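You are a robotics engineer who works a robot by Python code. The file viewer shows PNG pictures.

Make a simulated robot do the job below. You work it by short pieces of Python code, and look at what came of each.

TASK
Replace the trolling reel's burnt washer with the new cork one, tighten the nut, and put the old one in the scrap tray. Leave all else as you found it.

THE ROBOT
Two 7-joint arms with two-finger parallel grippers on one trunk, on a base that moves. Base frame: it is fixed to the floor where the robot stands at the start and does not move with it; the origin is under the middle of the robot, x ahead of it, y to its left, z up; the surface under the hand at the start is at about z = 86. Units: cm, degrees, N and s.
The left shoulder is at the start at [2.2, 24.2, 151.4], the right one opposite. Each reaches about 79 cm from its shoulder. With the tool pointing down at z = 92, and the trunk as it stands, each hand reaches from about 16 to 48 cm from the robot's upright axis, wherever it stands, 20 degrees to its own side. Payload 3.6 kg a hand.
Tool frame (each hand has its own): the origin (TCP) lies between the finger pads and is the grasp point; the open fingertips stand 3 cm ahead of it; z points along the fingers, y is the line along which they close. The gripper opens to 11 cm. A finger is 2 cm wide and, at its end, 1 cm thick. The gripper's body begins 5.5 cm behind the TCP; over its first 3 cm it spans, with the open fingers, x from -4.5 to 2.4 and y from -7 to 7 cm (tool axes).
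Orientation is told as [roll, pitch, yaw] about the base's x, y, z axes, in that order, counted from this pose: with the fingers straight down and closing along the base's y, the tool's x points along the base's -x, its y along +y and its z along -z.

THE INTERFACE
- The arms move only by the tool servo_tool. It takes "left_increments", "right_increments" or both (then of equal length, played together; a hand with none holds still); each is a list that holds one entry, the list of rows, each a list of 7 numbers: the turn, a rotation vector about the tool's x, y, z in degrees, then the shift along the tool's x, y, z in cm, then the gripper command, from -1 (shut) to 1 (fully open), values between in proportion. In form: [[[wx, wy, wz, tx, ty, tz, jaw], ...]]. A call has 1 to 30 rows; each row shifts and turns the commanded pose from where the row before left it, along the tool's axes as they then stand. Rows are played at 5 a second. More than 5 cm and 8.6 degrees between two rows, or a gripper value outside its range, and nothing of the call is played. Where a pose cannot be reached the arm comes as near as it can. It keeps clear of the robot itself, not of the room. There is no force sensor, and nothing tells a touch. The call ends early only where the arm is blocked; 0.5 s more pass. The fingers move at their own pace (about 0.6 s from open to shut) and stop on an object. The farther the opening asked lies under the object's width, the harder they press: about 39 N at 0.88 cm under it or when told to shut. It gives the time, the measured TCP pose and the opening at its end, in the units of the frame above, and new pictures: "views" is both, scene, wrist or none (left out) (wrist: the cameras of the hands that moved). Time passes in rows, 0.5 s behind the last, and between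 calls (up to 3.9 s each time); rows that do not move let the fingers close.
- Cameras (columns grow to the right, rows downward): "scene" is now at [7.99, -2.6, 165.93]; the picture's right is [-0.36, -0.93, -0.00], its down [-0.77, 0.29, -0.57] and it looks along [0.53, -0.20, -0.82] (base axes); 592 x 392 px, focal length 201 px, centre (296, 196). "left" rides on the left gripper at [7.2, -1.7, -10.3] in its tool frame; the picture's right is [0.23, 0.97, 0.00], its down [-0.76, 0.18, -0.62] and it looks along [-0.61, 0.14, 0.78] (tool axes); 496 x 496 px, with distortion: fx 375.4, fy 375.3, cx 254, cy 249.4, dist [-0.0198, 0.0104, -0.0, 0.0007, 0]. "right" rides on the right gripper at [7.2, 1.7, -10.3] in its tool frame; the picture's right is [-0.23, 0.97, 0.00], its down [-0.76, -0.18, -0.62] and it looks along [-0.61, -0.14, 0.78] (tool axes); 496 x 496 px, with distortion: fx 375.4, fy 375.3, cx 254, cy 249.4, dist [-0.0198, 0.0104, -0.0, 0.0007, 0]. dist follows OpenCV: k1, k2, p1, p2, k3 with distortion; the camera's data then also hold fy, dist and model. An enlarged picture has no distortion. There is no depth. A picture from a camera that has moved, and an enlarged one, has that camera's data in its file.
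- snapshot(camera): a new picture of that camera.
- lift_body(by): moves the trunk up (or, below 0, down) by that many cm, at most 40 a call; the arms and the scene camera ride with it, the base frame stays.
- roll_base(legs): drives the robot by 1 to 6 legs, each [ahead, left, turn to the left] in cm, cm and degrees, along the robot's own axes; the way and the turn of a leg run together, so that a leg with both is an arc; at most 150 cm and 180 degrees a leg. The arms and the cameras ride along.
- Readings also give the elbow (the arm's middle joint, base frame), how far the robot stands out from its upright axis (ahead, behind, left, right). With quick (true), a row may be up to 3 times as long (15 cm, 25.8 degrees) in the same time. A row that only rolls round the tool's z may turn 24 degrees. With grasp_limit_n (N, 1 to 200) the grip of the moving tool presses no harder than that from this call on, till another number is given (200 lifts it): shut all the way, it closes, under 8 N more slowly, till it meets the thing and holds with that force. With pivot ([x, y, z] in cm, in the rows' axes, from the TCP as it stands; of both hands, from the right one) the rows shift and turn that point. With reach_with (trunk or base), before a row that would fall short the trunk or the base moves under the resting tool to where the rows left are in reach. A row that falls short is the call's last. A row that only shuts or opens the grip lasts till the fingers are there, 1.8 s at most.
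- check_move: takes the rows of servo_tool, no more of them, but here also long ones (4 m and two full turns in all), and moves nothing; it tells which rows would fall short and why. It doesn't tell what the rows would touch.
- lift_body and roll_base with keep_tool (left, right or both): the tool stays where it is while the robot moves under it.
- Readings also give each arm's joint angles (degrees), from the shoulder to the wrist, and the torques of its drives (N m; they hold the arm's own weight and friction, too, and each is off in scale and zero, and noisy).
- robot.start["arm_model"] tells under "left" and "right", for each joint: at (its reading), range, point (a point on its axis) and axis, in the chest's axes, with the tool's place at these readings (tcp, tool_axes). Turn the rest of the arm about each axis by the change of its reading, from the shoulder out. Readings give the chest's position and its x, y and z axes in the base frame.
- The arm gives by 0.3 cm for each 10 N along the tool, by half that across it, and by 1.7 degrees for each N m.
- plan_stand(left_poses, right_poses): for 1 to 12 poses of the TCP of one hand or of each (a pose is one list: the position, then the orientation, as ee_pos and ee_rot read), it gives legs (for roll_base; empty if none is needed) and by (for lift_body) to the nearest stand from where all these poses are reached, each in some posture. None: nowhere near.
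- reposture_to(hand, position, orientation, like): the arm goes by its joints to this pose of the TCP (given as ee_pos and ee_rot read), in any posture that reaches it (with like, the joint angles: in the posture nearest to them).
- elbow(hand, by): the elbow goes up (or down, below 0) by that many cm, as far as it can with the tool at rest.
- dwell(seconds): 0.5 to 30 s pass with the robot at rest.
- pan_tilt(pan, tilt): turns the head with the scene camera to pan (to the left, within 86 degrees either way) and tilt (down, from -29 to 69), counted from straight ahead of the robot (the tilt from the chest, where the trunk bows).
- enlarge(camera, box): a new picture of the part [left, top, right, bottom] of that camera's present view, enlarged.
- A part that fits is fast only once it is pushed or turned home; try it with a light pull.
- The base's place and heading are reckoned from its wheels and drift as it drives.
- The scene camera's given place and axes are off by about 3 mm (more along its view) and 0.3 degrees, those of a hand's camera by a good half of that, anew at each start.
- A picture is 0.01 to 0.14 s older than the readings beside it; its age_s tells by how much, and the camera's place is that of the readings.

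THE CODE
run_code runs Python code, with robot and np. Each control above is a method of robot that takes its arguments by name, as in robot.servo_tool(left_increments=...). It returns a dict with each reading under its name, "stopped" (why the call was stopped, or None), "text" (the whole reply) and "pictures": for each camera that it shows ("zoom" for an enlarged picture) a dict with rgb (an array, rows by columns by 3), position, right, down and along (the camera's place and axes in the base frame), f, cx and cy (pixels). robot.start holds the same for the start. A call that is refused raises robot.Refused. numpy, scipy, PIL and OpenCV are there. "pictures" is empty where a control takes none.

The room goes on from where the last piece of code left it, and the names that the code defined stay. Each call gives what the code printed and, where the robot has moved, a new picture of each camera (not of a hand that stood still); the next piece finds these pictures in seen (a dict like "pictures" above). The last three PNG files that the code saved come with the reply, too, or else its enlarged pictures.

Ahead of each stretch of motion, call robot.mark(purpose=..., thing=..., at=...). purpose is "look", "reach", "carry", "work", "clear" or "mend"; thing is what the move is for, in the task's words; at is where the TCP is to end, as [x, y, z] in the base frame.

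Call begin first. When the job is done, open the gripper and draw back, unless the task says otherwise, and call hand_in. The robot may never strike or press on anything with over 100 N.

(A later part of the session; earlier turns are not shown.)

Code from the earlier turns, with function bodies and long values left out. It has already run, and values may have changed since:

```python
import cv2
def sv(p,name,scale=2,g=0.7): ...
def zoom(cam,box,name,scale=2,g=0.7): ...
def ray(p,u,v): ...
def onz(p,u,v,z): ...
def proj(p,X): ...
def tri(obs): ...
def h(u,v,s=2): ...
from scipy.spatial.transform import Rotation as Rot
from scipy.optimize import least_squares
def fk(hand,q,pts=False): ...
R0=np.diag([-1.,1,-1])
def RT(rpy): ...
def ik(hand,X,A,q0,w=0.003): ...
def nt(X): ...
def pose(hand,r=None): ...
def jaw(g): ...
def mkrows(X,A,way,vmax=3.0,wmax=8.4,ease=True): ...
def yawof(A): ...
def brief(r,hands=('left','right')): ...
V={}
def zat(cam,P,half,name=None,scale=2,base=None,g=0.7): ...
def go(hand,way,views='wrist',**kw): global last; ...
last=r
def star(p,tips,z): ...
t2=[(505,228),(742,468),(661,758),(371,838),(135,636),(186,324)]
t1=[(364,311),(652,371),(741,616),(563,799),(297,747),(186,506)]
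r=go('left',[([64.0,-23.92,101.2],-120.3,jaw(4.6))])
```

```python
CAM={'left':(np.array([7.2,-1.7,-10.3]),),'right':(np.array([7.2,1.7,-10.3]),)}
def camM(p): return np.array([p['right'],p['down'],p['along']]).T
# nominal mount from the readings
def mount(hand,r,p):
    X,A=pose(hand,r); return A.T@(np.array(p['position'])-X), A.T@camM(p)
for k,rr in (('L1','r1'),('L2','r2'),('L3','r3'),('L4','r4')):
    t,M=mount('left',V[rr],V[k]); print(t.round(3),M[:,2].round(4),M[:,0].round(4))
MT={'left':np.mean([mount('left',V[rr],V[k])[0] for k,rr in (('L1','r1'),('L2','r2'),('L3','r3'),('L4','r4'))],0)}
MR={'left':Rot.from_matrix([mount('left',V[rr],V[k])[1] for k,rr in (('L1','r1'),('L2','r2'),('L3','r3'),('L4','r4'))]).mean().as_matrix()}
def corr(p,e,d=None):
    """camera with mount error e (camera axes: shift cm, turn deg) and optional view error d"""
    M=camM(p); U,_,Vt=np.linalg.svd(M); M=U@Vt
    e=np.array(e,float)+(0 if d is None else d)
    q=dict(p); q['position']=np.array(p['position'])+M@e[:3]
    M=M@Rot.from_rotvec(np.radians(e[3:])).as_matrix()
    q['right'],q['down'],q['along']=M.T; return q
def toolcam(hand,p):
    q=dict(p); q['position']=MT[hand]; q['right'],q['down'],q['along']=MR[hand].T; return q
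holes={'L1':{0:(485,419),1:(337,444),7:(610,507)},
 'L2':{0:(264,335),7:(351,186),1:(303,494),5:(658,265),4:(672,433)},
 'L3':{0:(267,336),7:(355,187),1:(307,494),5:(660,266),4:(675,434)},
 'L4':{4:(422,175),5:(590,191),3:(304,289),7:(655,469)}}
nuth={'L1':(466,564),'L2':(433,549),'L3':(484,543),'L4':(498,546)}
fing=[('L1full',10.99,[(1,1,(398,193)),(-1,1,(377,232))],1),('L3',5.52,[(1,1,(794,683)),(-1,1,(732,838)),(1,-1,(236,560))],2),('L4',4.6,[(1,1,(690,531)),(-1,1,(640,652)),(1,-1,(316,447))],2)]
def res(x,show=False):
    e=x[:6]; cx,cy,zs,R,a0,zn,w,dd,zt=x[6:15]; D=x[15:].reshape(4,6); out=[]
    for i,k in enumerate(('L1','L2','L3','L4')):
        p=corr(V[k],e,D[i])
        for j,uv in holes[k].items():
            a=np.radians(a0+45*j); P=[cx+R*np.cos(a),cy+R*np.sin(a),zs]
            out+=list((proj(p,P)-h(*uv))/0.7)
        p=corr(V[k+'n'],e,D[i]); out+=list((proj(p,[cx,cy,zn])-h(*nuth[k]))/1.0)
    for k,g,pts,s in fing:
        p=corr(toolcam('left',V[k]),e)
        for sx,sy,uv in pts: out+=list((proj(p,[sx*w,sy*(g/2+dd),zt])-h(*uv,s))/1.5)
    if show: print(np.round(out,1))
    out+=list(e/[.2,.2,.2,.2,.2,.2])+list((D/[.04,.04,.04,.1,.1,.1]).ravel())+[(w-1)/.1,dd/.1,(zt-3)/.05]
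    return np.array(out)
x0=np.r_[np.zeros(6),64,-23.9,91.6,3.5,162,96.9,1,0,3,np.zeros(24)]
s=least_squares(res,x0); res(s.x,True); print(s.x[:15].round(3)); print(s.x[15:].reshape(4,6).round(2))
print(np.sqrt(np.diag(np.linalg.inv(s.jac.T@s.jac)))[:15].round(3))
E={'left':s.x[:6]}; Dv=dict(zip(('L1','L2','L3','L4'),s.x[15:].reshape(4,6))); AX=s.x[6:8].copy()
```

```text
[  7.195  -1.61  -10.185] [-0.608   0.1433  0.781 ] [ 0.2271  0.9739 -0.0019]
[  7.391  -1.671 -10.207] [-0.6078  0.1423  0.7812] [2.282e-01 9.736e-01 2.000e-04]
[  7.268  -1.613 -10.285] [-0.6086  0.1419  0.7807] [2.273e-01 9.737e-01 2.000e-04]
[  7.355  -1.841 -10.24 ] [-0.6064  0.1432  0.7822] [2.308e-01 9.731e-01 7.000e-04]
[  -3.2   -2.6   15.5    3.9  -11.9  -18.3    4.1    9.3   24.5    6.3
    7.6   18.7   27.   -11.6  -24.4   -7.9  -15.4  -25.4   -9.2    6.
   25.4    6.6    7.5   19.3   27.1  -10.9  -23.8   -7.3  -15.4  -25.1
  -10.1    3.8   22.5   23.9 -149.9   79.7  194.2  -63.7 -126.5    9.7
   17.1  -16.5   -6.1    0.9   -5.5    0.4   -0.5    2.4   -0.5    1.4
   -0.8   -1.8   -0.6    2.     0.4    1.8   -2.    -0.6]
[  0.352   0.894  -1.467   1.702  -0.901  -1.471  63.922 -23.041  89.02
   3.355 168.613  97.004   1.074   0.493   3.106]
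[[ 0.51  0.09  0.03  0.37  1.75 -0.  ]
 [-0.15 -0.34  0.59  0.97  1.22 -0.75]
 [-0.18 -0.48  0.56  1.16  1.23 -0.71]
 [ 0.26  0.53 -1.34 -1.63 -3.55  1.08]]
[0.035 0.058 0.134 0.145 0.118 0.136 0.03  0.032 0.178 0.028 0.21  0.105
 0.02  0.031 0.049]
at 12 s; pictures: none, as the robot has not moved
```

```python
for k in holes:
    new={}
    for uv in holes[k].values():
        P=onz(V[k],*h(*uv),91.6); a=np.degrees(np.arctan2(P[1]+23.92,P[0]-64)); j=int(round((a-162)/45))%8; new[j]=uv
        print(k,j,P.round(2),end=' | ')
    holes[k]=new; print()
s=least_squares(res,x0); res(s.x,True); print(s.x[:15].round(3)); print(s.x[15:].reshape(4,6).round(2))
print(np.sqrt(np.diag(np.linalg.inv(s.jac.T@s.jac)))[:15].round(3))
E={'left':s.x[:6]}; Dv=dict(zip(('L1','L2','L3','L4'),s.x[15:].reshape(4,6))); AX=s.x[6:8].copy()
```

```text
L1 0 [ 60.71 -22.98  91.6 ] | L1 1 [ 60.89 -25.65  91.6 ] | L1 7 [ 62.47 -20.95  91.6 ] | 
L2 0 [ 60.6  -22.62  91.6 ] | L2 7 [ 62.36 -20.59  91.6 ] | L2 1 [ 60.77 -25.29  91.6 ] | L2 5 [ 67.06 -22.16  91.6 ] | L2 4 [ 67.24 -24.84  91.6 ] | 
L3 0 [ 60.57 -22.85  91.6 ] | L3 7 [ 62.36 -20.81  91.6 ] | L3 1 [ 60.76 -25.53  91.6 ] | L3 5 [ 67.06 -22.38  91.6 ] | L3 4 [ 67.26 -25.08  91.6 ] | 
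L4 4 [ 67.52 -25.09  91.6 ] | L4 3 [ 65.74 -27.15  91.6 ] | L4 5 [ 67.31 -22.39  91.6 ] | L4 1 [ 60.99 -25.55  91.6 ] | 
[ 0.2 -0.5  0.4  0.  -0.1 -0.5 -0.2  0.4 -0.5 -0.2 -0.2 -0.2  0.1 -0.2
 -0.  -0.1  0.  -0.3  0.7  1.   0.3 -0.1 -0.5  0.4  0.2  0.3  0.4  0.4
 -0.  -0.1 -0.  -1.   0.3  0.5  0.1  0.7 -0.4 -0.1 -0.   0.1  0.3 -0.4
 -0.7 -0.5 -0.7 -0.5  0.5 -0.4  0.1 -0.1 -0.9 -0.2 -1.2 -0.2 -0.3  0.7
 -0.3  0.8]
[-6.40000e-02  1.16000e-01  4.22000e-01  1.20000e-02  1.56000e-01
  3.90000e-02  6.39960e+01 -2.39430e+01  9.21370e+01  3.40100e+00
  1.61579e+02  9.74050e+01  9.75000e-01  8.80000e-02  2.98500e+00]
[[ 0.   -0.01 -0.01  0.06  0.02  0.01]
 [ 0.05  0.06  0.01 -0.09  0.09  0.01]
 [ 0.02 -0.08 -0.02  0.13  0.07  0.02]
 [ 0.05  0.03  0.03 -0.11  0.07  0.04]]
[0.033 0.052 0.115 0.154 0.123 0.138 0.029 0.031 0.13  0.025 0.199 0.093
 0.018 0.026 0.049]
at 12 s; pictures: none, as the robot has not moved
```

```python
C={k:corr(V[k],E['left'],Dv[k[:2]]) for k in ('L1','L2','L3','L4','L1n','L2n','L3n','L4n')}
def circ(obs,z0,R0=2,c=None):
    c=AX if c is None else c
    f=lambda x:[np.linalg.norm(onz(p,*h(u,v),x[0])[:2]-c)-x[1] for p,u,v in obs]
    s=least_squares(f,[z0,R0]); return s.x.round(2),np.abs(s.fun).max().round(3)
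def zfor(p,uv,P):
    o,d=ray(p,*h(*uv)); s=((np.array(P[:2])-o[:2])@d[:2])/(d[:2]@d[:2]); Q=o+s*d; return Q.round(2)
t4=[(574,247),(805,465),(718,735),(438,807),(204,623),(256,341)]
print('star',star(C['L4n'],t4,97.4),star(C['L2n'],t2,97.4),star(C['L1n'],t1,97.4))
tip=onz(C['L4n'],*h(574,247),97.4); print('star bottom',zfor(C['L4n'],(561,153),tip))
tip=onz(C['L1n'],*h(364,311),97.4); print('star bottom',zfor(C['L1n'],(391,222),tip))
print('hub top',circ([(C['L4n'],*uv) for uv in [(490,116),(400,133),(320,190),(600,143),(655,182)]]+[(C['L1n'],*uv) for uv in [(490,168),(400,187),(340,228),(600,192),(690,270)]]+[(C['L3n'],*uv) for uv in [(425,138),(320,190),(700,250),(718,315)]],94.5,1.4))
print('hub bottom',circ([(C['L4n'],*uv) for uv in [(497,89),(400,108),(320,170),(600,114),(655,154),(286,230)]],94,1.4))
print('washer top',circ([(C['L1n'],*uv) for uv in [(495,44),(350,70),(255,160),(650,80),(775,190),(817,310)]]+[(C['L4'],*uv) for uv in [(480,287),(352,420),(400,315),(560,310)]]+[(C['L3n'],*uv) for uv in [(148,330),(828,320),(180,480),(800,470)]],93.8,2.1))
print('washer bottom',circ([(C['L1n'],*uv) for uv in [(495,11),(350,48),(650,52),(760,150),(270,115)]]+[(C['L4'],*uv) for uv in [(480,275),(400,305),(560,300)]],93.5,2.1))
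print('bar corner R-front top',tri([(C['L1'],*h(114,555)),(C['L4'],*h(150,560))]) if 0 else '')
print('knob L top',tri([(C['L1'],*h(729,768)),(C['L3'],*h(565,70)),(C['L4'],*h(851,394))]))
print('knob R top',tri([(C['L1'],*h(119,643)),(C['L3'],*h(405,787))]))
print('plate BR',tri([(C['L1'],*h(92,724)),(C['L2'],*h(681,719)),(C['L4'],*h(-2,80))]))
for z in (94.0,94.5):
  print(z,'bar pts',onz(C['L4'],*h(849,291),z).round(2),onz(C['L4'],*h(563,379),z).round(2),onz(C['L4'],*h(612,447),z).round(2),onz(C['L1'],*h(114,555),z).round(2),onz(C['L1'],*h(764,693),z).round(2))
```

```text
star (array([ 63.98, -23.94,  97.4 ]), array([1.8 , 1.78, 1.82, 1.8 , 1.79, 1.81]), np.float64(11.0)) (array([ 63.99, -23.95,  97.4 ]), array([1.8 , 1.78, 1.82, 1.79, 1.79, 1.83]), np.float64(11.3)) (array([ 63.99, -23.93,  97.4 ]), array([1.8 , 1.82, 1.79, 1.81, 1.82, 1.81]), np.float64(11.6))
star bottom [ 65.19 -25.26  95.99]
star bottom [ 62.24 -24.26  96.  ]
hub top (array([94.54,  1.49]), np.float64(0.06))
hub bottom (array([94.07,  1.47]), np.float64(0.007))
washer top (array([94.08,  2.19]), np.float64(0.078))
washer bottom (array([93.41,  2.15]), np.float64(0.069))
bar corner R-front top 
knob L top (array([ 64.56, -22.22,  99.31]), array([3.02, 3.48, 6.35]))
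knob R top (array([ 62.39, -28.72,  96.47]), array([0.04, 0.04]))
plate BR (array([ 66.62, -26.24, 100.11]), array([4.83, 0.34, 4.86]))
94.0 bar pts [ 62.57 -29.46  94.  ] [ 63.96 -25.32  94.  ] [ 62.57 -25.34  94.  ] [ 61.84 -29.21  94.  ] [ 65.39 -18.44  94.  ]
94.5 bar pts [ 62.79 -29.42  94.5 ] [ 64.13 -25.39  94.5 ] [ 62.78 -25.42  94.5 ] [ 61.66 -29.04  94.5 ] [ 65.15 -18.46  94.5 ]
at 12 s; pictures: none, as the robot has not moved
```

```python
def truepose(hand,pc):
    tc=corr(toolcam(hand,pc),E[hand]); A=camM(pc)@camM(tc).T
    return np.array(pc['position'])-A@tc['position'],A
def rpy(A): return Rot.from_matrix(A@R0.T).as_euler('xyz',degrees=True).round(2)
for k in ('L1','L2','L3','L4'):
    X,A=truepose('left',C[k]); print(k,X.round(2),rpy(A),V['r'+k[1]]['left_ee_pos'],V['r'+k[1]]['left_ee_rot'])
def run(hand,rows,views='wrist',**kw):
    global last
    last=robot.servo_tool(**{hand+'_increments':[rows]},**({'views':views} if views else {}),**kw); brief(last,(hand,)); return last
X,A=truepose('left',C['L4'])
rows,_,_=mkrows(X,A,[([AX[0],AX[1],98.6],131.3-yawof(A),jaw(4.6),0.9)])
rows+=[[0,0,0,0,0,0,jaw(4.6)],[0,0,0,0,0,0,-1]]
print(np.round(rows,2))
r=run('left',rows,grasp_limit_n=40)
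V['r5']=r
V['L5']=zat('left',[64.0,-24,95],165,'a.png'); V['L5n']=zat('left',[64.0,-23.9,96.8],80,'b.png')
V['S5']=zat('scene',[64,-24,95],25,'c.png')
```

```text
L1 [ 59.13 -20.34 111.6 ] [ 1.000e-02  1.600e-01 -1.867e+01] [59.02, -20.39, 111.65] [-0.1, 0.1, -18.6]
L2 [ 64.23 -23.94 105.95] [   0.27    0.23 -108.46] [64.13, -23.95, 105.93] [0.2, 0.3, -108.5]
L3 [ 64.32 -23.97 106.01] [   0.12    0.38 -108.44] [64.23, -23.99, 106.0] [0.1, 0.3, -108.4]
L4 [ 64.   -23.85 101.13] [ 3.3000e-01 -2.0000e-02  1.3096e+02] [63.93, -23.88, 101.12] [0.3, 0.0, 130.8]
[[ 0.11  0.01 -0.11  0.02  0.02  0.84 -0.16]
 [ 0.11  0.01 -0.11  0.02  0.02  0.84 -0.16]
 [ 0.11  0.01 -0.11  0.02  0.02  0.84 -0.16]
 [ 0.    0.    0.    0.    0.    0.   -0.16]
 [ 0.    0.    0.    0.    0.    0.   -1.  ]]
t 14.0 stopped None chest [20.87, -8.6, 138.37] base [20.02, -8.19, -18.5]
left [63.85, -23.94, 98.57] [-0.3, 0.2, 131.4] gap 2.83 
  q [50.3, -1.8, -60.6, 62.1, 76.3, -112.0, -121.6] 
  tau [11.49, -4.27, 2.51, 4.7, 0.14, -0.37, 0.06] elbow [52.42, 2.59, 118.87]
at 14 s; pictures: scene, left, a.png, b.png, c.png
```

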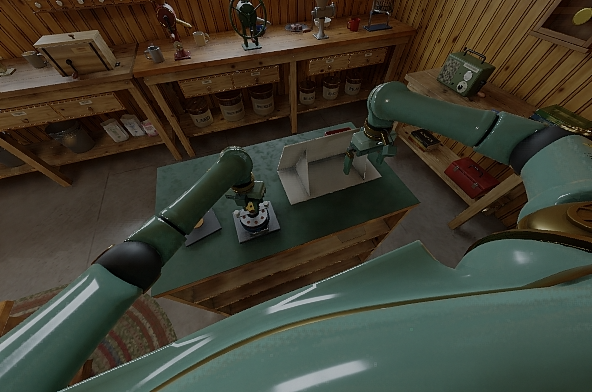

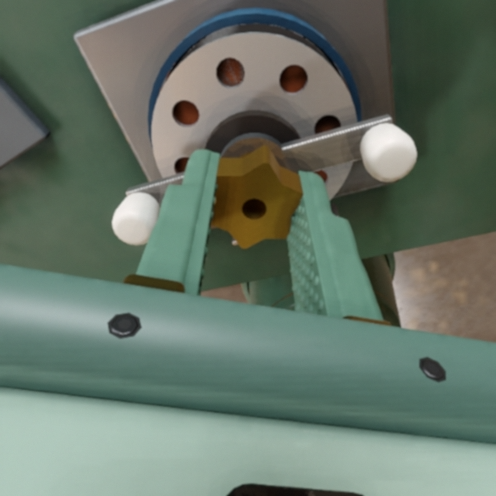

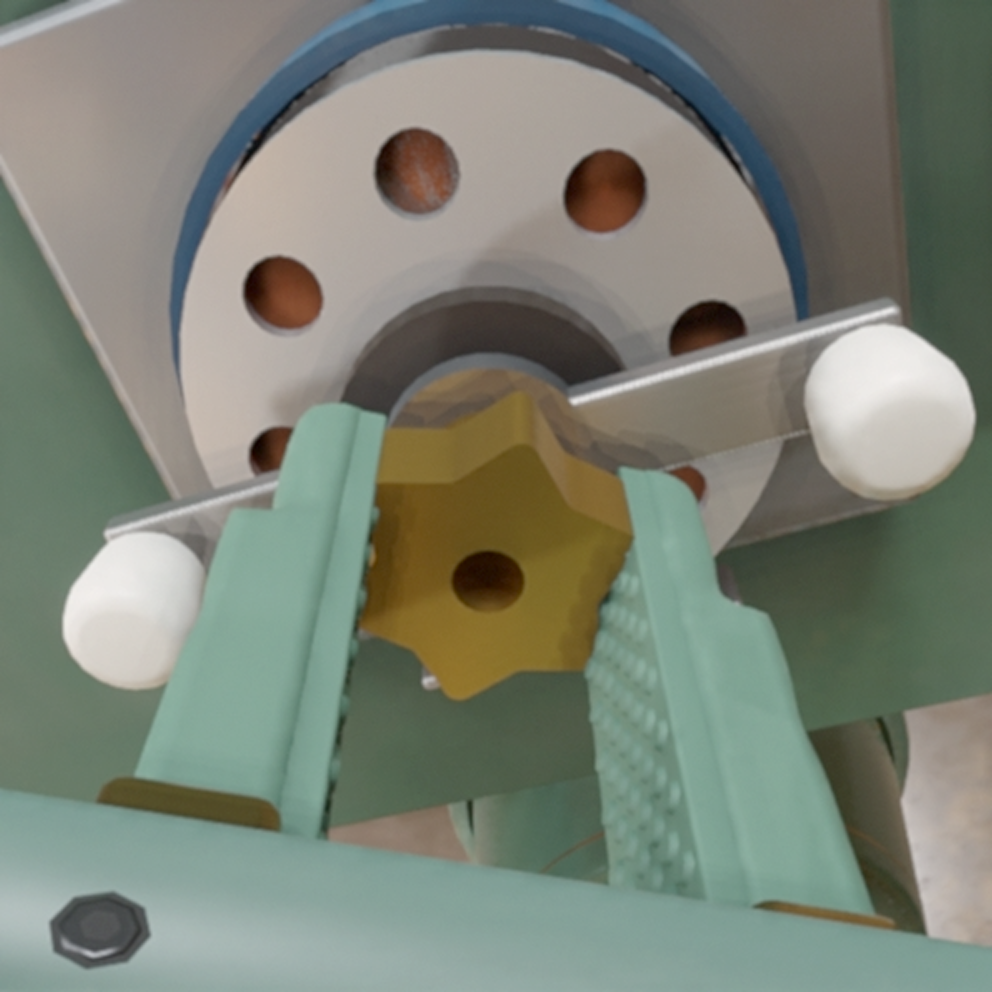

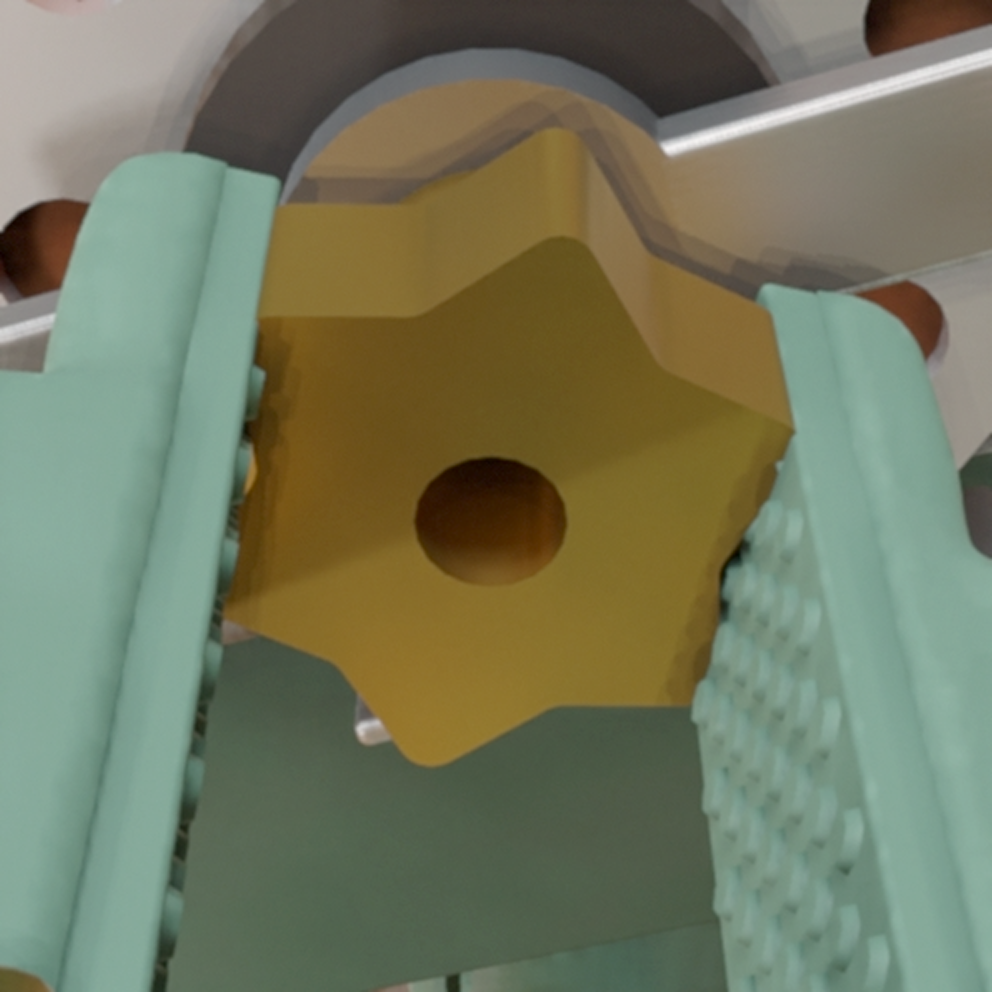

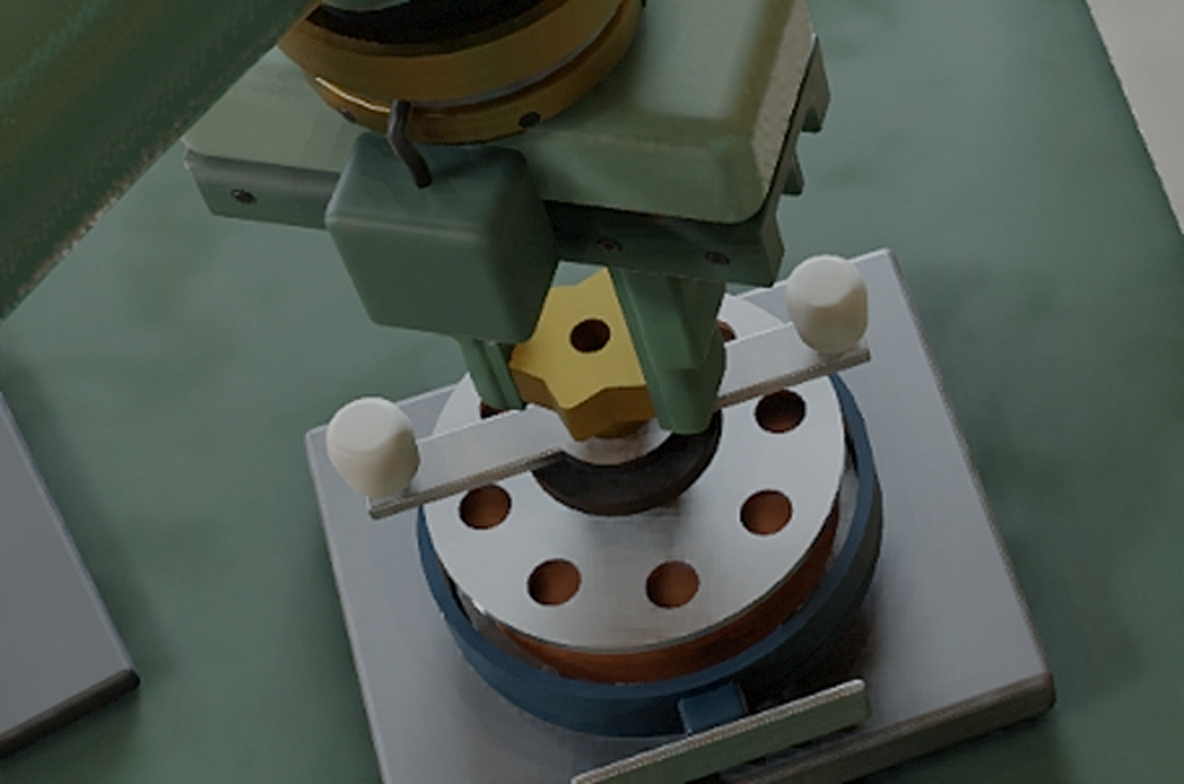

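```python
robot.mark(purpose="work",thing="the reel's nut (unscrew)",at=[64.0,-23.94,98.7])
rows=[[0,0,-a,0,0,0,-1] for a in (3,5,7,8,8,8,8,8,5)]
r=run('left',rows)
V['r6']=r
V['L6']=zat('left',[64.0,-24,95],165,'a.png')
V['S6']=zat('scene',[64,-24,95],25,'c.png')
```

```text
t 16.1 stopped None chest [20.76, -8.5, 138.43] base [20.02, -8.19, -18.5]
left [63.84, -23.98, 98.59] [-0.3, 0.2, -168.8] gap 2.83 
  q [47.8, -3.9, -55.0, 61.3, 72.4, -115.2, -63.3] 
  tau [12.18, -4.35, 2.7, 5.98, -0.1, -0.01, 0.07] elbow [50.92, 1.91, 118.02]
at 16 s; pictures: scene, left, a.png, c.png
```

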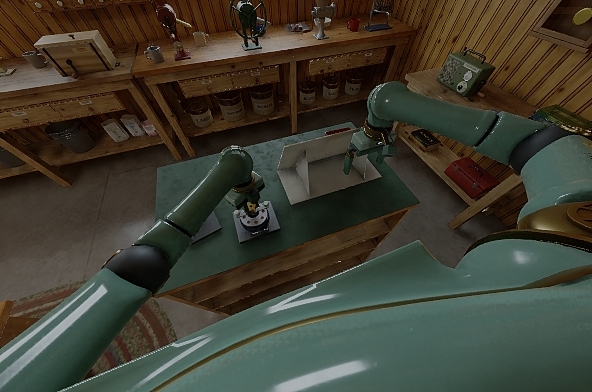

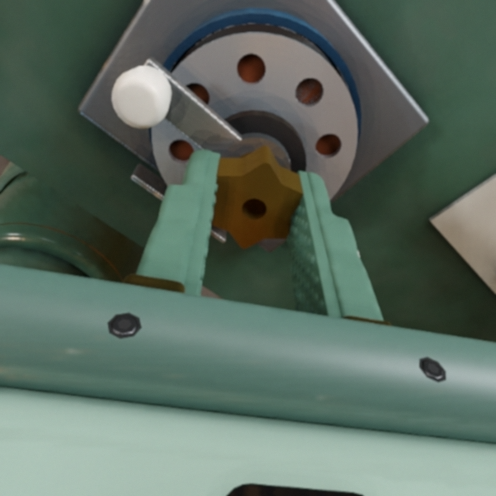

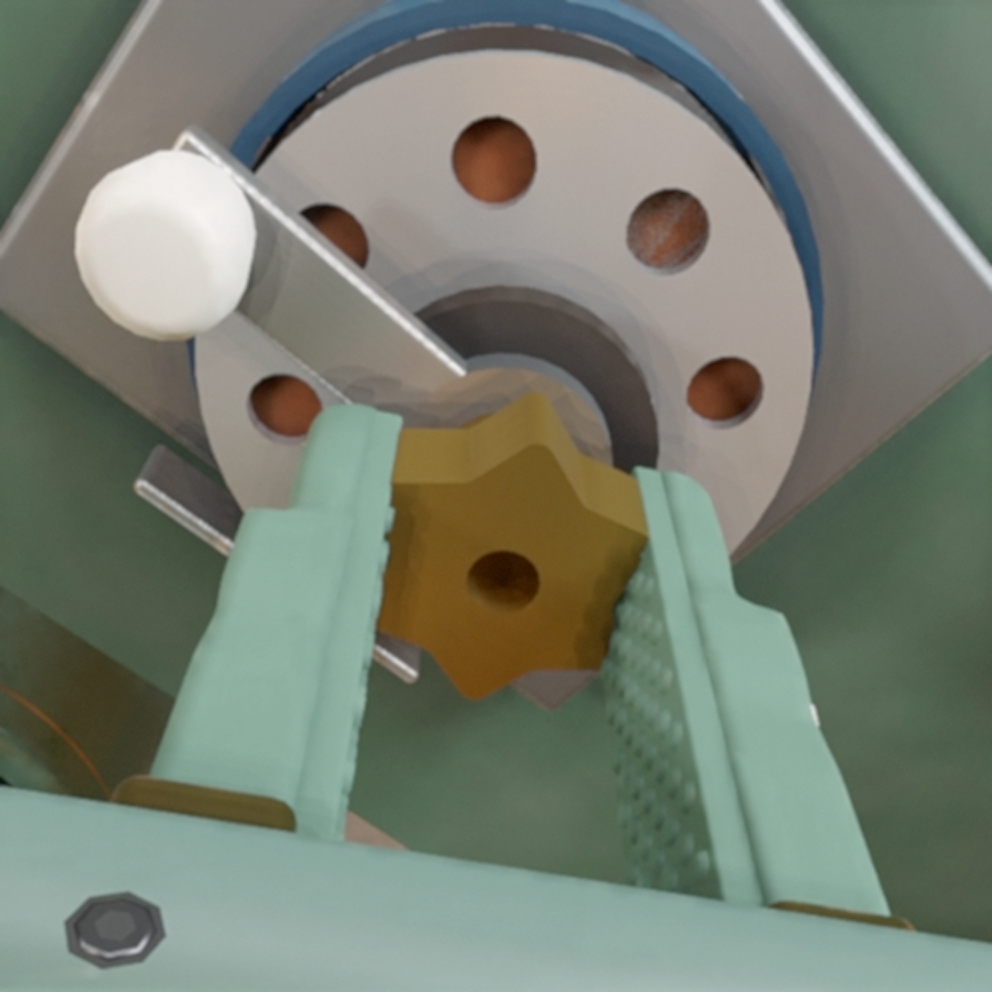

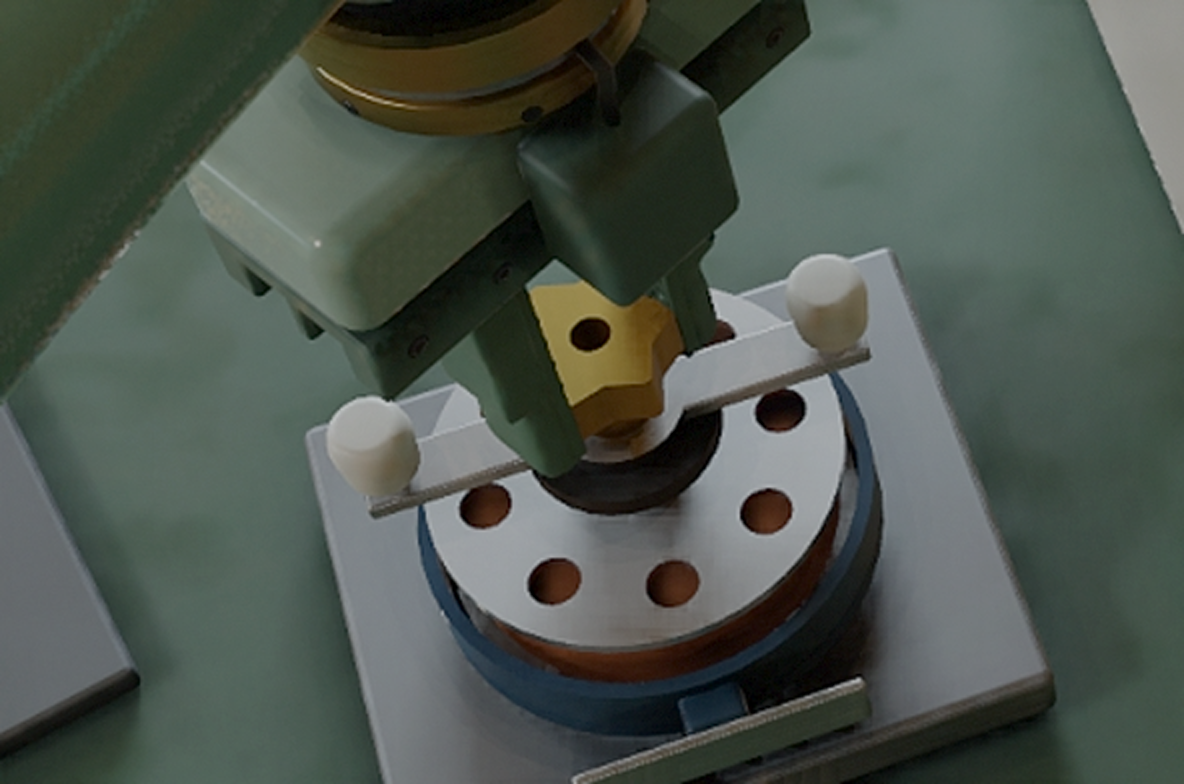

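```python
angs=[10,18,22,22,22,22,22,22,22,20,14,9]
rows=[[0,0,-a,0,0,-0.2*a/225,-1] for a in angs]; print(sum(angs))
try: r=run('left',rows)
except robot.Refused as e:
    print('refused',e)
    r=run('left',[[0,0,-a,0,0,0,-1] for a in angs])
V['r7']=r
V['L7']=zat('left',[64.0,-24,95],165,'a.png')
V['S7']=zat('scene',[64,-24,95],25,'c.png')
```

```text
225
t 18.9 stopped None chest [20.82, -8.58, 138.46] base [20.02, -8.19, -18.5]
left [63.97, -23.96, 98.62] [-0.1, 0.1, 56.5] gap 2.83 
  q [37.1, -15.0, -29.2, 62.2, 49.1, -124.0, 151.4] 
  tau [11.99, -7.4, 0.65, 8.48, -0.11, -0.55, 0.09] elbow [45.66, -1.57, 115.37]
at 19 s; pictures: scene, left, a.png, c.png
```

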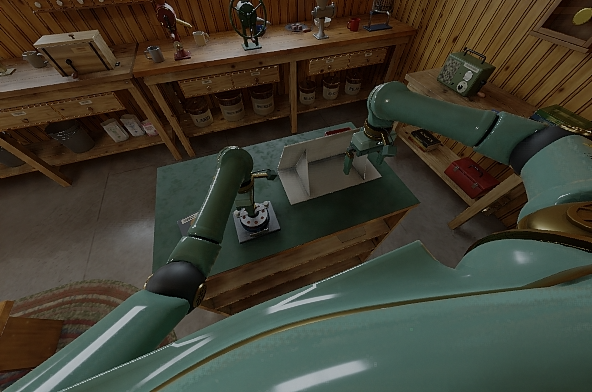

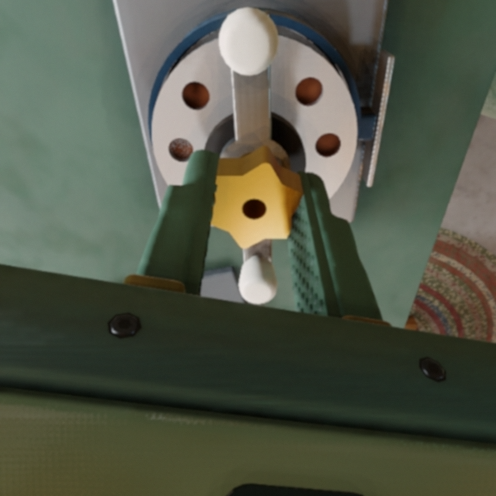

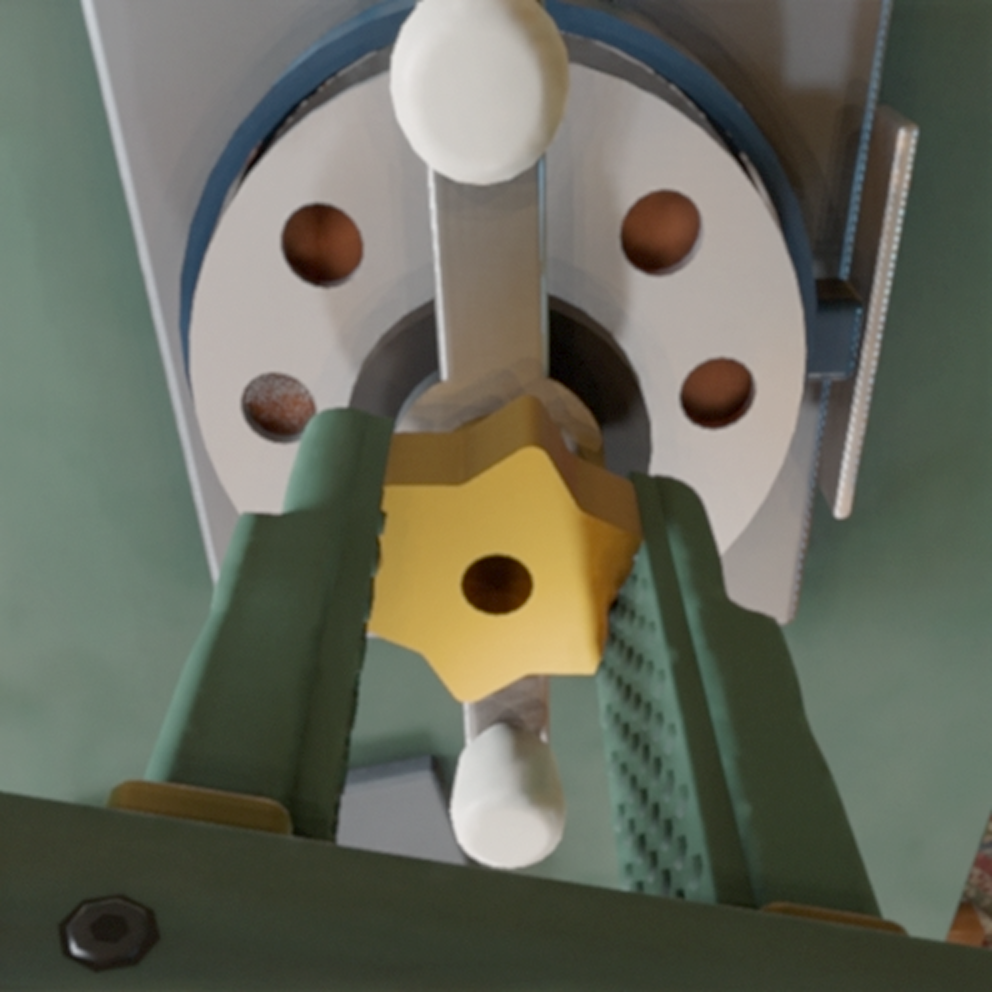

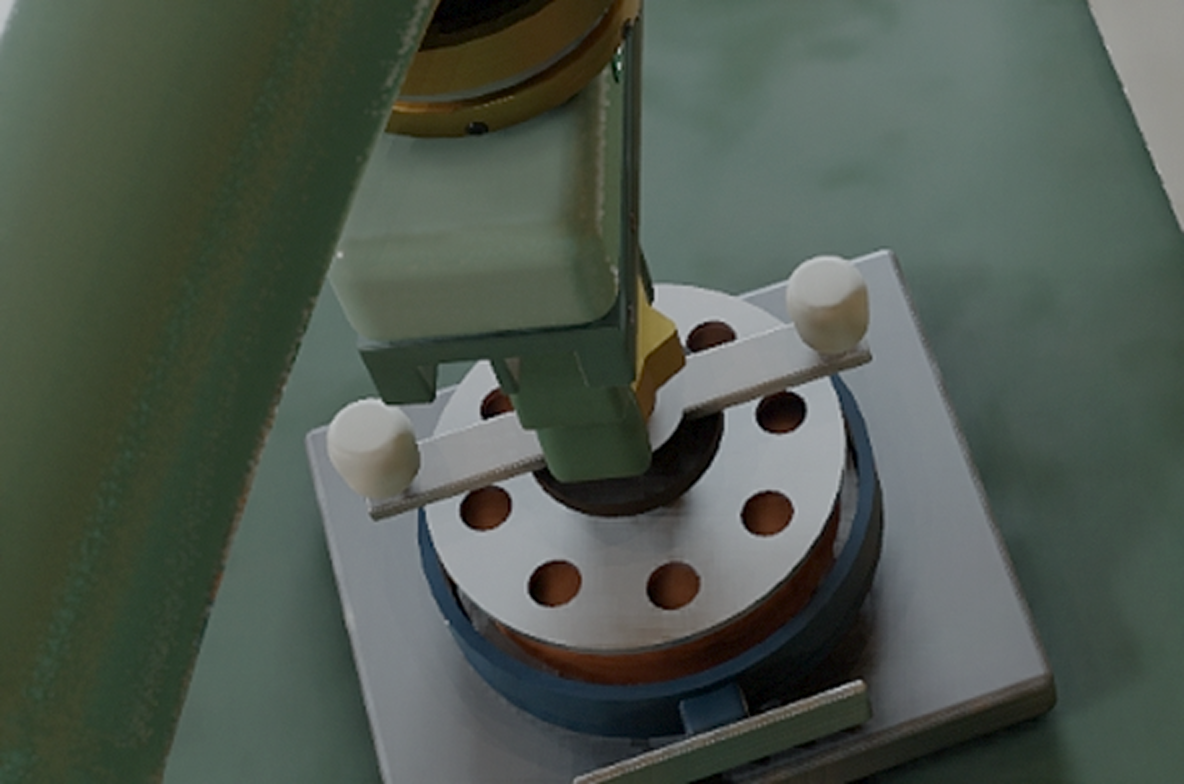

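```python
ZS,RH,A0=s.x[8],s.x[9],s.x[10]
def holeP(j): a=np.radians(A0+45*j); return np.array([AX[0]+RH*np.cos(a),AX[1]+RH*np.sin(a),ZS])
def rect(p,P,half,res_=0.01):
    n=int(2*half/res_)+1; g=np.linspace(-half,half,n); GX,GY=np.meshgrid(g,g)
    W=np.stack([GX+P[0],GY+P[1],np.full_like(GX,P[2])],-1)-p['position']
    z=W@p['along']; u=p['cx']+p['f']*(W@p['right'])/z; v=p['cy']+p['f']*(W@p['down'])/z
    return cv2.remap(p['rgb'],u.astype(np.float32),v.astype(np.float32),cv2.INTER_CUBIC)
def fitcircle(p,P,R,tol=0.25,sign=1,half=None,arc=None):
    """edge circle of radius about R round P on P's level; sign +1: darker inside"""
    from scipy.ndimage import map_coordinates,gaussian_filter
    half=R+tol+0.35; im=rect(p,P,half).astype(float); n=im.shape[0]; c0=(n-1)/2
    im=gaussian_filter(im,(1.2,1.2,0)); c=np.zeros(2); r=R
    th=np.radians(np.arange(0,360,5) if arc is None else np.array(arc))
    for it,t in enumerate((tol,tol/2,0.06)):
        rr=np.arange(r-t,r+t,0.005); pts=[]
        for a in th:
            xs=c0+(c[0]+rr*np.cos(a))/0.01; ys=c0+(c[1]+rr*np.sin(a))/0.01
            pr=np.stack([map_coordinates(im[...,k],[ys,xs],order=1) for k in range(3)],-1)
            g=np.gradient(pr,axis=0); g=np.linalg.norm(g,axis=1) if sign==0 else sign*g.sum(1)
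            k=g.argmax(); pts.append([c[0]+rr[k]*np.cos(a),c[1]+rr[k]*np.sin(a)])
        pts=np.array(pts)
        f=lambda x:np.linalg.norm(pts-x[:2],axis=1)-x[2]
        q=least_squares(f,[*c,r],loss='cauchy',f_scale=0.01); c=q.x[:2]; r=q.x[2]
    return np.array([P[0]+c[0],P[1]+c[1],P[2]]),r,np.mean(np.abs(q.fun)<0.02)
def locate(hand,p,extra=(),verbose=True,e=None):
    e=E[hand] if e is None else e
    pc=corr(p,e); obs=[]
    for j in range(8):
        u,v=proj(pc,holeP(j)); H,W=p['rgb'].shape[:2]
        if not(20<u<W-20 and 20<v<H-20): continue
        c,r_,q=fitcircle(pc,holeP(j),0.5)
        if q>0.72 and abs(r_-0.5)<0.06: obs.append((holeP(j),proj(pc,c),j,r_,q))
    obs+=list(extra)
    f=lambda d:np.r_[np.concatenate([(proj(corr(p,e,d),o[0])-o[1])/(0.5*p['f']/600) for o in obs]),d/[.08,.08,.08,.1,.1,.1]]
    q=least_squares(f,np.zeros(6)); pc=corr(p,e,q.x); X,A=truepose(hand,pc)
    if verbose: print('holes',[(o[2],round(o[3],2)) for o in obs],'res',np.abs(q.fun[:-6]).max().round(1),'TCP',X.round(3),rpy(A),'tip',(X+A[:,2]*3).round(3))
    return q.x,X,A
for k in ('L3','L4','L5','L6','L7'):
    print(k,end=' '); Dv[k]=locate('left',V[k])[0]
```

```text
L3 Traceback (most recent call last):
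  File "code22", line 39, in <module>
    print(k,end=' '); Dv[k]=locate('left',V[k])[0]
                            ~~~~~~^^^^^^^^^^^^^
  File "code22", line 35, in locate
    q=least_squares(f,np.zeros(6)); pc=corr(p,e,q.x); X,A=truepose(hand,pc)
  File "code22", line 34, in <lambda>
    f=lambda d:np.r_[np.concatenate([(proj(corr(p,e,d),o[0])-o[1])/(0.5*p['f']/600) for o in obs]),d/[.08,.08,.08,.1,.1,.1]]
                     ~~~~~~~~~~~~~~^^^^^^^^^^^^^^^^^^^^^^^^^^^^^^^^^^^^^^^^^^^^^^^^^^^^^^^^^^^^^^^
ValueError: need at least one array to concatenate
at 19 s; pictures: none, as the robot has not moved
```

```python
for k in ('L3','L7'):
    pc=corr(V[k],E['left'])
    for j in range(8):
        c,r_,q=fitcircle(pc,holeP(j),0.55); print(k,j,(c-holeP(j)).round(2),round(r_,3),round(q,2))
```

```text
L3 0 [-0.09 -0.16  0.  ] 0.582 0.92
L3 1 [-0.09 -0.16  0.  ] 0.58 0.89
L3 2 [-0.16  0.03  0.  ] 0.607 0.38
L3 3 [-0.08 -0.17  0.  ] 0.578 0.72
L3 4 [-0.07 -0.17  0.  ] 0.577 0.94
L3 5 [-0.06 -0.15  0.  ] 0.579 0.96
L3 6 [-0.27 -0.01  0.  ] 0.414 0.49
L3 7 [-0.07 -0.14  0.  ] 0.574 0.79
L7 0 [ 0.   -0.04  0.  ] 0.578 1.0
L7 1 [ 0.01 -0.06  0.  ] 0.582 0.86
L7 2 [-0.08 -0.01  0.  ] 0.582 0.53
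L7 3 [ 0.04 -0.07  0.  ] 0.58 0.96
L7 4 [ 0.06 -0.06  0.  ] 0.579 0.86
L7 5 [-0.02  0.04  0.  ] 0.533 0.33
L7 6 [ 0.14 -0.11  0.  ] 0.622 1.0
L7 7 [ 0.04 -0.07  0.  ] 0.455 0.44
at 19 s; pictures: none, as the robot has not moved
```

```python
def findholes(hand,p,e=None):
    pc=corr(p,E[hand] if e is None else e); obs=[]; H,W=p['rgb'].shape[:2]
    for j in range(8):
        u,v=proj(pc,holeP(j))
        if not(20<u<W-20 and 20<v<H-20): continue
        c,r_,q=fitcircle(pc,holeP(j),0.58)
        if q>0.7 and abs(r_-0.579)<0.018: obs.append((holeP(j),proj(pc,c),j,r_,q))
    return obs
def locate(hand,p,extra=(),verbose=True,e=None):
    e=E[hand] if e is None else e
    obs=findholes(hand,p,e)+list(extra)
    f=lambda d:np.r_[np.concatenate([(proj(corr(p,e,d),o[0])-o[1])/(0.3*p['f']/600) for o in obs]),d/[.07,.07,.07,.1,.1,.1]]
    q=least_squares(f,np.zeros(6)); pc=corr(p,e,q.x); X,A=truepose(hand,pc)
    if verbose: print('holes',[o[2] for o in obs],'res',np.abs(q.fun[:-6]).max().round(1),'TCP',X.round(3),rpy(A),'tip',(X+A[:,2]*3).round(3))
    return q.x,X,A
for k in ('L1','L2','L3','L4','L5','L6','L7'):
    print(k,end=' '); Dv[k]=locate('left',V[k])[0]
```

```text
L1 holes [0, 1, 7] res 0.2 TCP [ 59.113 -20.325 111.594] [ 1.000e-02  1.300e-01 -1.867e+01] tip [ 59.107 -20.322 108.594]
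L2 holes [0, 1, 4, 5] res 0.2 TCP [ 64.238 -23.933 105.945] [   0.25    0.26 -108.5 ] tip [ 64.255 -23.924 102.945]
L3 holes [0, 1, 3, 4, 5, 7] res 0.5 TCP [ 64.336 -23.946 105.979] [ 1.000e-01  3.600e-01 -1.084e+02] tip [ 64.347 -23.93  102.979]
L4 holes [1, 4, 5] res 0.9 TCP [ 63.999 -23.85  101.068] [2.8000e-01 6.0000e-02 1.3092e+02] tip [ 63.99  -23.862  98.068]
L5 holes [4, 5] res 0.5 TCP [ 63.99  -23.932  98.625] [ -0.2    0.33 131.47] tip [ 64.009 -23.938  95.625]
L6 holes [3, 4, 5] res 0.7 TCP [ 63.985 -23.963  98.609] [  -0.38    0.21 -168.9 ] tip [ 63.991 -23.941  95.609]
L7 holes [0, 1, 3, 4] res 0.6 TCP [ 64.    -23.936  98.687] [-0.14  0.08 56.34] tip [ 64.004 -23.943  95.687]
at 19 s; pictures: none, as the robot has not moved
```

```python
ANG=[12,22]+[24]*10+[18,8]
def regrip(hand,sgn,dz,g=4.4,views=None,angs=ANG):
    """open, roll by sgn*300 about tool z, shift dz up, shut"""
    T=sum(angs)
    rows=[[0,0,0,0,0,0,jaw(g)]]+[[0,0,sgn*a,0,0,-dz*a/T,jaw(g)] for a in angs]+[[0,0,0,0,0,0,jaw(g)],[0,0,0,0,0,0,-1]]
    return run(hand,rows,views=views)
def stroke(hand,sgn,dz,angs=ANG,views='wrist'):
    T=sum(angs)
    return run(hand,[[0,0,sgn*a,0,0,-dz*a/T,-1] for a in angs],views=views)
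r=regrip('left',+1,-0.1)
if not r['stopped'] and abs(r['left_finger_gap']-2.83)<0.1:
    r=stroke('left',-1,0.3)
V['L8']=zat('left',[64.0,-24,95],165,'a.png'); Dv['L8']=locate('left',V['L8'])[0]
```

```text
t 23.9 stopped None chest [20.78, -8.55, 138.44] base [20.02, -8.19, -18.5]
left [63.94, -23.97, 98.63] [-0.1, 0.0, 116.3] gap 2.83 
  q [53.0, -0.6, -65.6, 61.9, 80.1, -109.2, -136.0] 
  tau [14.55, -4.71, 3.9, 6.37, -0.12, -0.07, 0.12] elbow [53.1, 3.1, 120.09]
t 27.1 stopped None chest [20.77, -8.6, 138.38] base [20.02, -8.19, -18.5]
left [63.88, -23.92, 98.87] [0.1, 0.2, 56.5] gap 2.83 
  q [37.8, -14.2, -30.6, 62.2, 51.0, -124.2, 152.5] 
  tau [15.1, -7.92, 1.06, 10.18, -0.31, -0.12, 0.07] elbow [45.87, -0.94, 115.69]
holes [0, 1, 3, 4] res 0.6 TCP [ 64.006 -23.928  98.798] [-0.1   0.25 56.34] tip [ 64.003 -23.941  95.798]
at 27 s; pictures: scene, a.png
```

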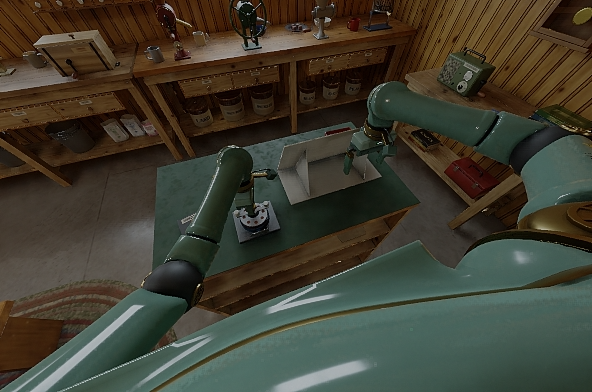

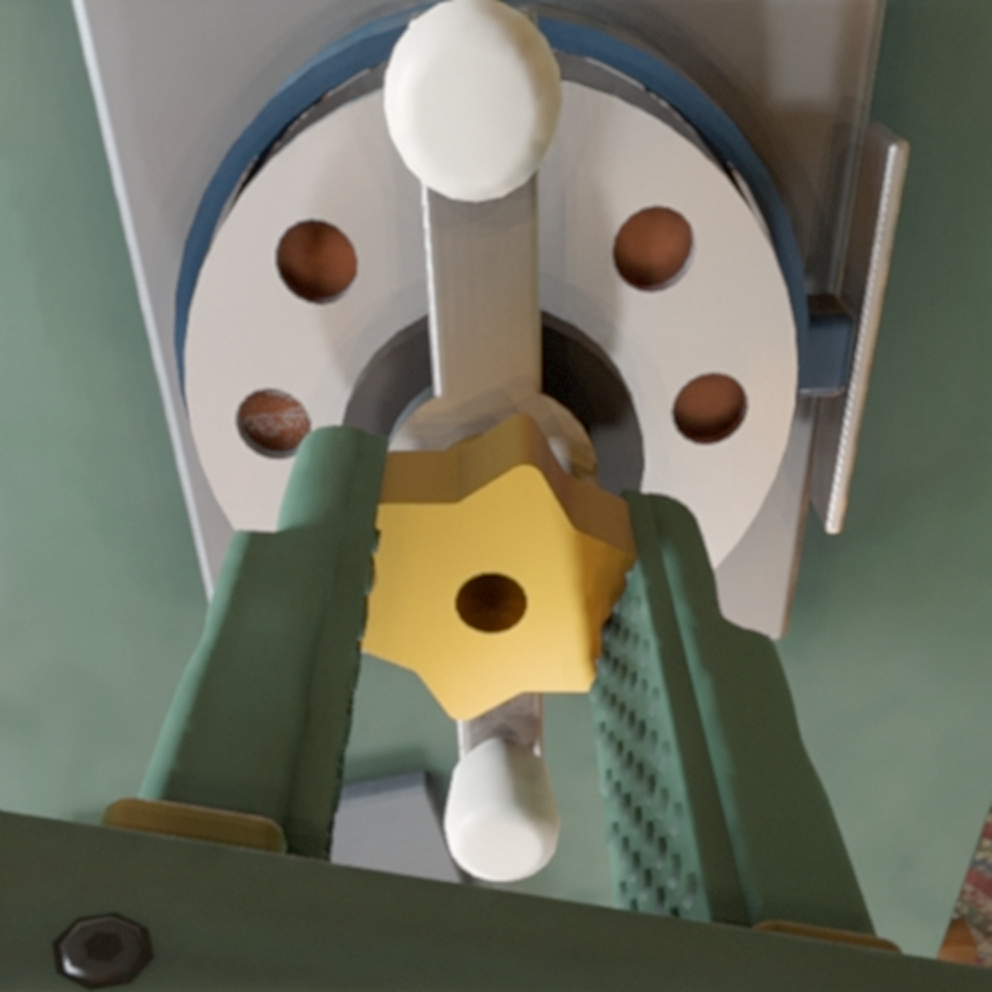

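```python
def nutz(p,d,hand='left',z0=97.5):
    pc=corr(p,E[hand],d); z=z0
    for i in range(2):
        c,r_,q=fitcircle(pc,[AX[0],AX[1],z],0.44,tol=0.2); uv=proj(pc,c); o,dd=ray(pc,*uv)
        t=((AX-o[:2])@dd[:2])/(dd[:2]@dd[:2]); Q=o+t*dd; z=Q[2]
    return Q.round(3),round(r_,3),round(q,2)
for k in ('L5','L6','L7','L8'): print(k,nutz(V[k],Dv[k]))
total=585
r=regrip('left',+1,-0.2)
if not r['stopped'] and abs(r['left_finger_gap']-2.83)<0.1:
    r=stroke('left',-1,0.3); total+=300
V['L9']=zat('left',[64.0,-24,95],165,'a.png'); Dv['L9']=locate('left',V['L9'])[0]; print(total,nutz(V['L9'],Dv['L9']))
```

```text
L5 (array([ 64.002, -23.936,  97.37 ]), np.float64(0.428), np.float64(1.0))
L6 (array([ 63.999, -23.95 ,  97.362]), np.float64(0.426), np.float64(0.78))
L7 (array([ 64.   , -23.944,  97.44 ]), np.float64(0.421), np.float64(1.0))
L8 (array([ 64.   , -23.945,  97.566]), np.float64(0.419), np.float64(1.0))
t 31.6 stopped None chest [20.76, -8.57, 138.33] base [20.02, -8.19, -18.5]
left [63.85, -23.93, 98.84] [-0.2, 0.0, 116.3] gap 2.83 
  q [53.3, -0.5, -65.8, 62.2, 80.5, -109.4, -135.7] 
  tau [13.63, -4.39, 3.83, 5.47, -0.23, 0.12, -0.05] elbow [53.23, 2.91, 120.13]
t 34.8 stopped None chest [20.82, -8.53, 138.23] base [20.02, -8.19, -18.5]
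left [63.88, -23.96, 99.01] [0.1, 0.0, 56.8] gap 2.83 
  q [38.2, -13.9, -31.2, 62.4, 52.2, -124.8, 153.6] 
  tau [14.21, -7.63, 1.33, 9.46, -0.33, 0.0, 0.06] elbow [46.43, -1.25, 115.46]
holes [0, 1, 3, 4] res 0.5 TCP [ 64.013 -23.944  98.876] [5.000e-02 2.900e-01 5.675e+01] tip [ 64.003 -23.955  95.876]
885 (array([ 64.012, -23.949,  97.667]), np.float64(0.42), np.float64(1.0))
at 35 s; pictures: scene, a.png
```

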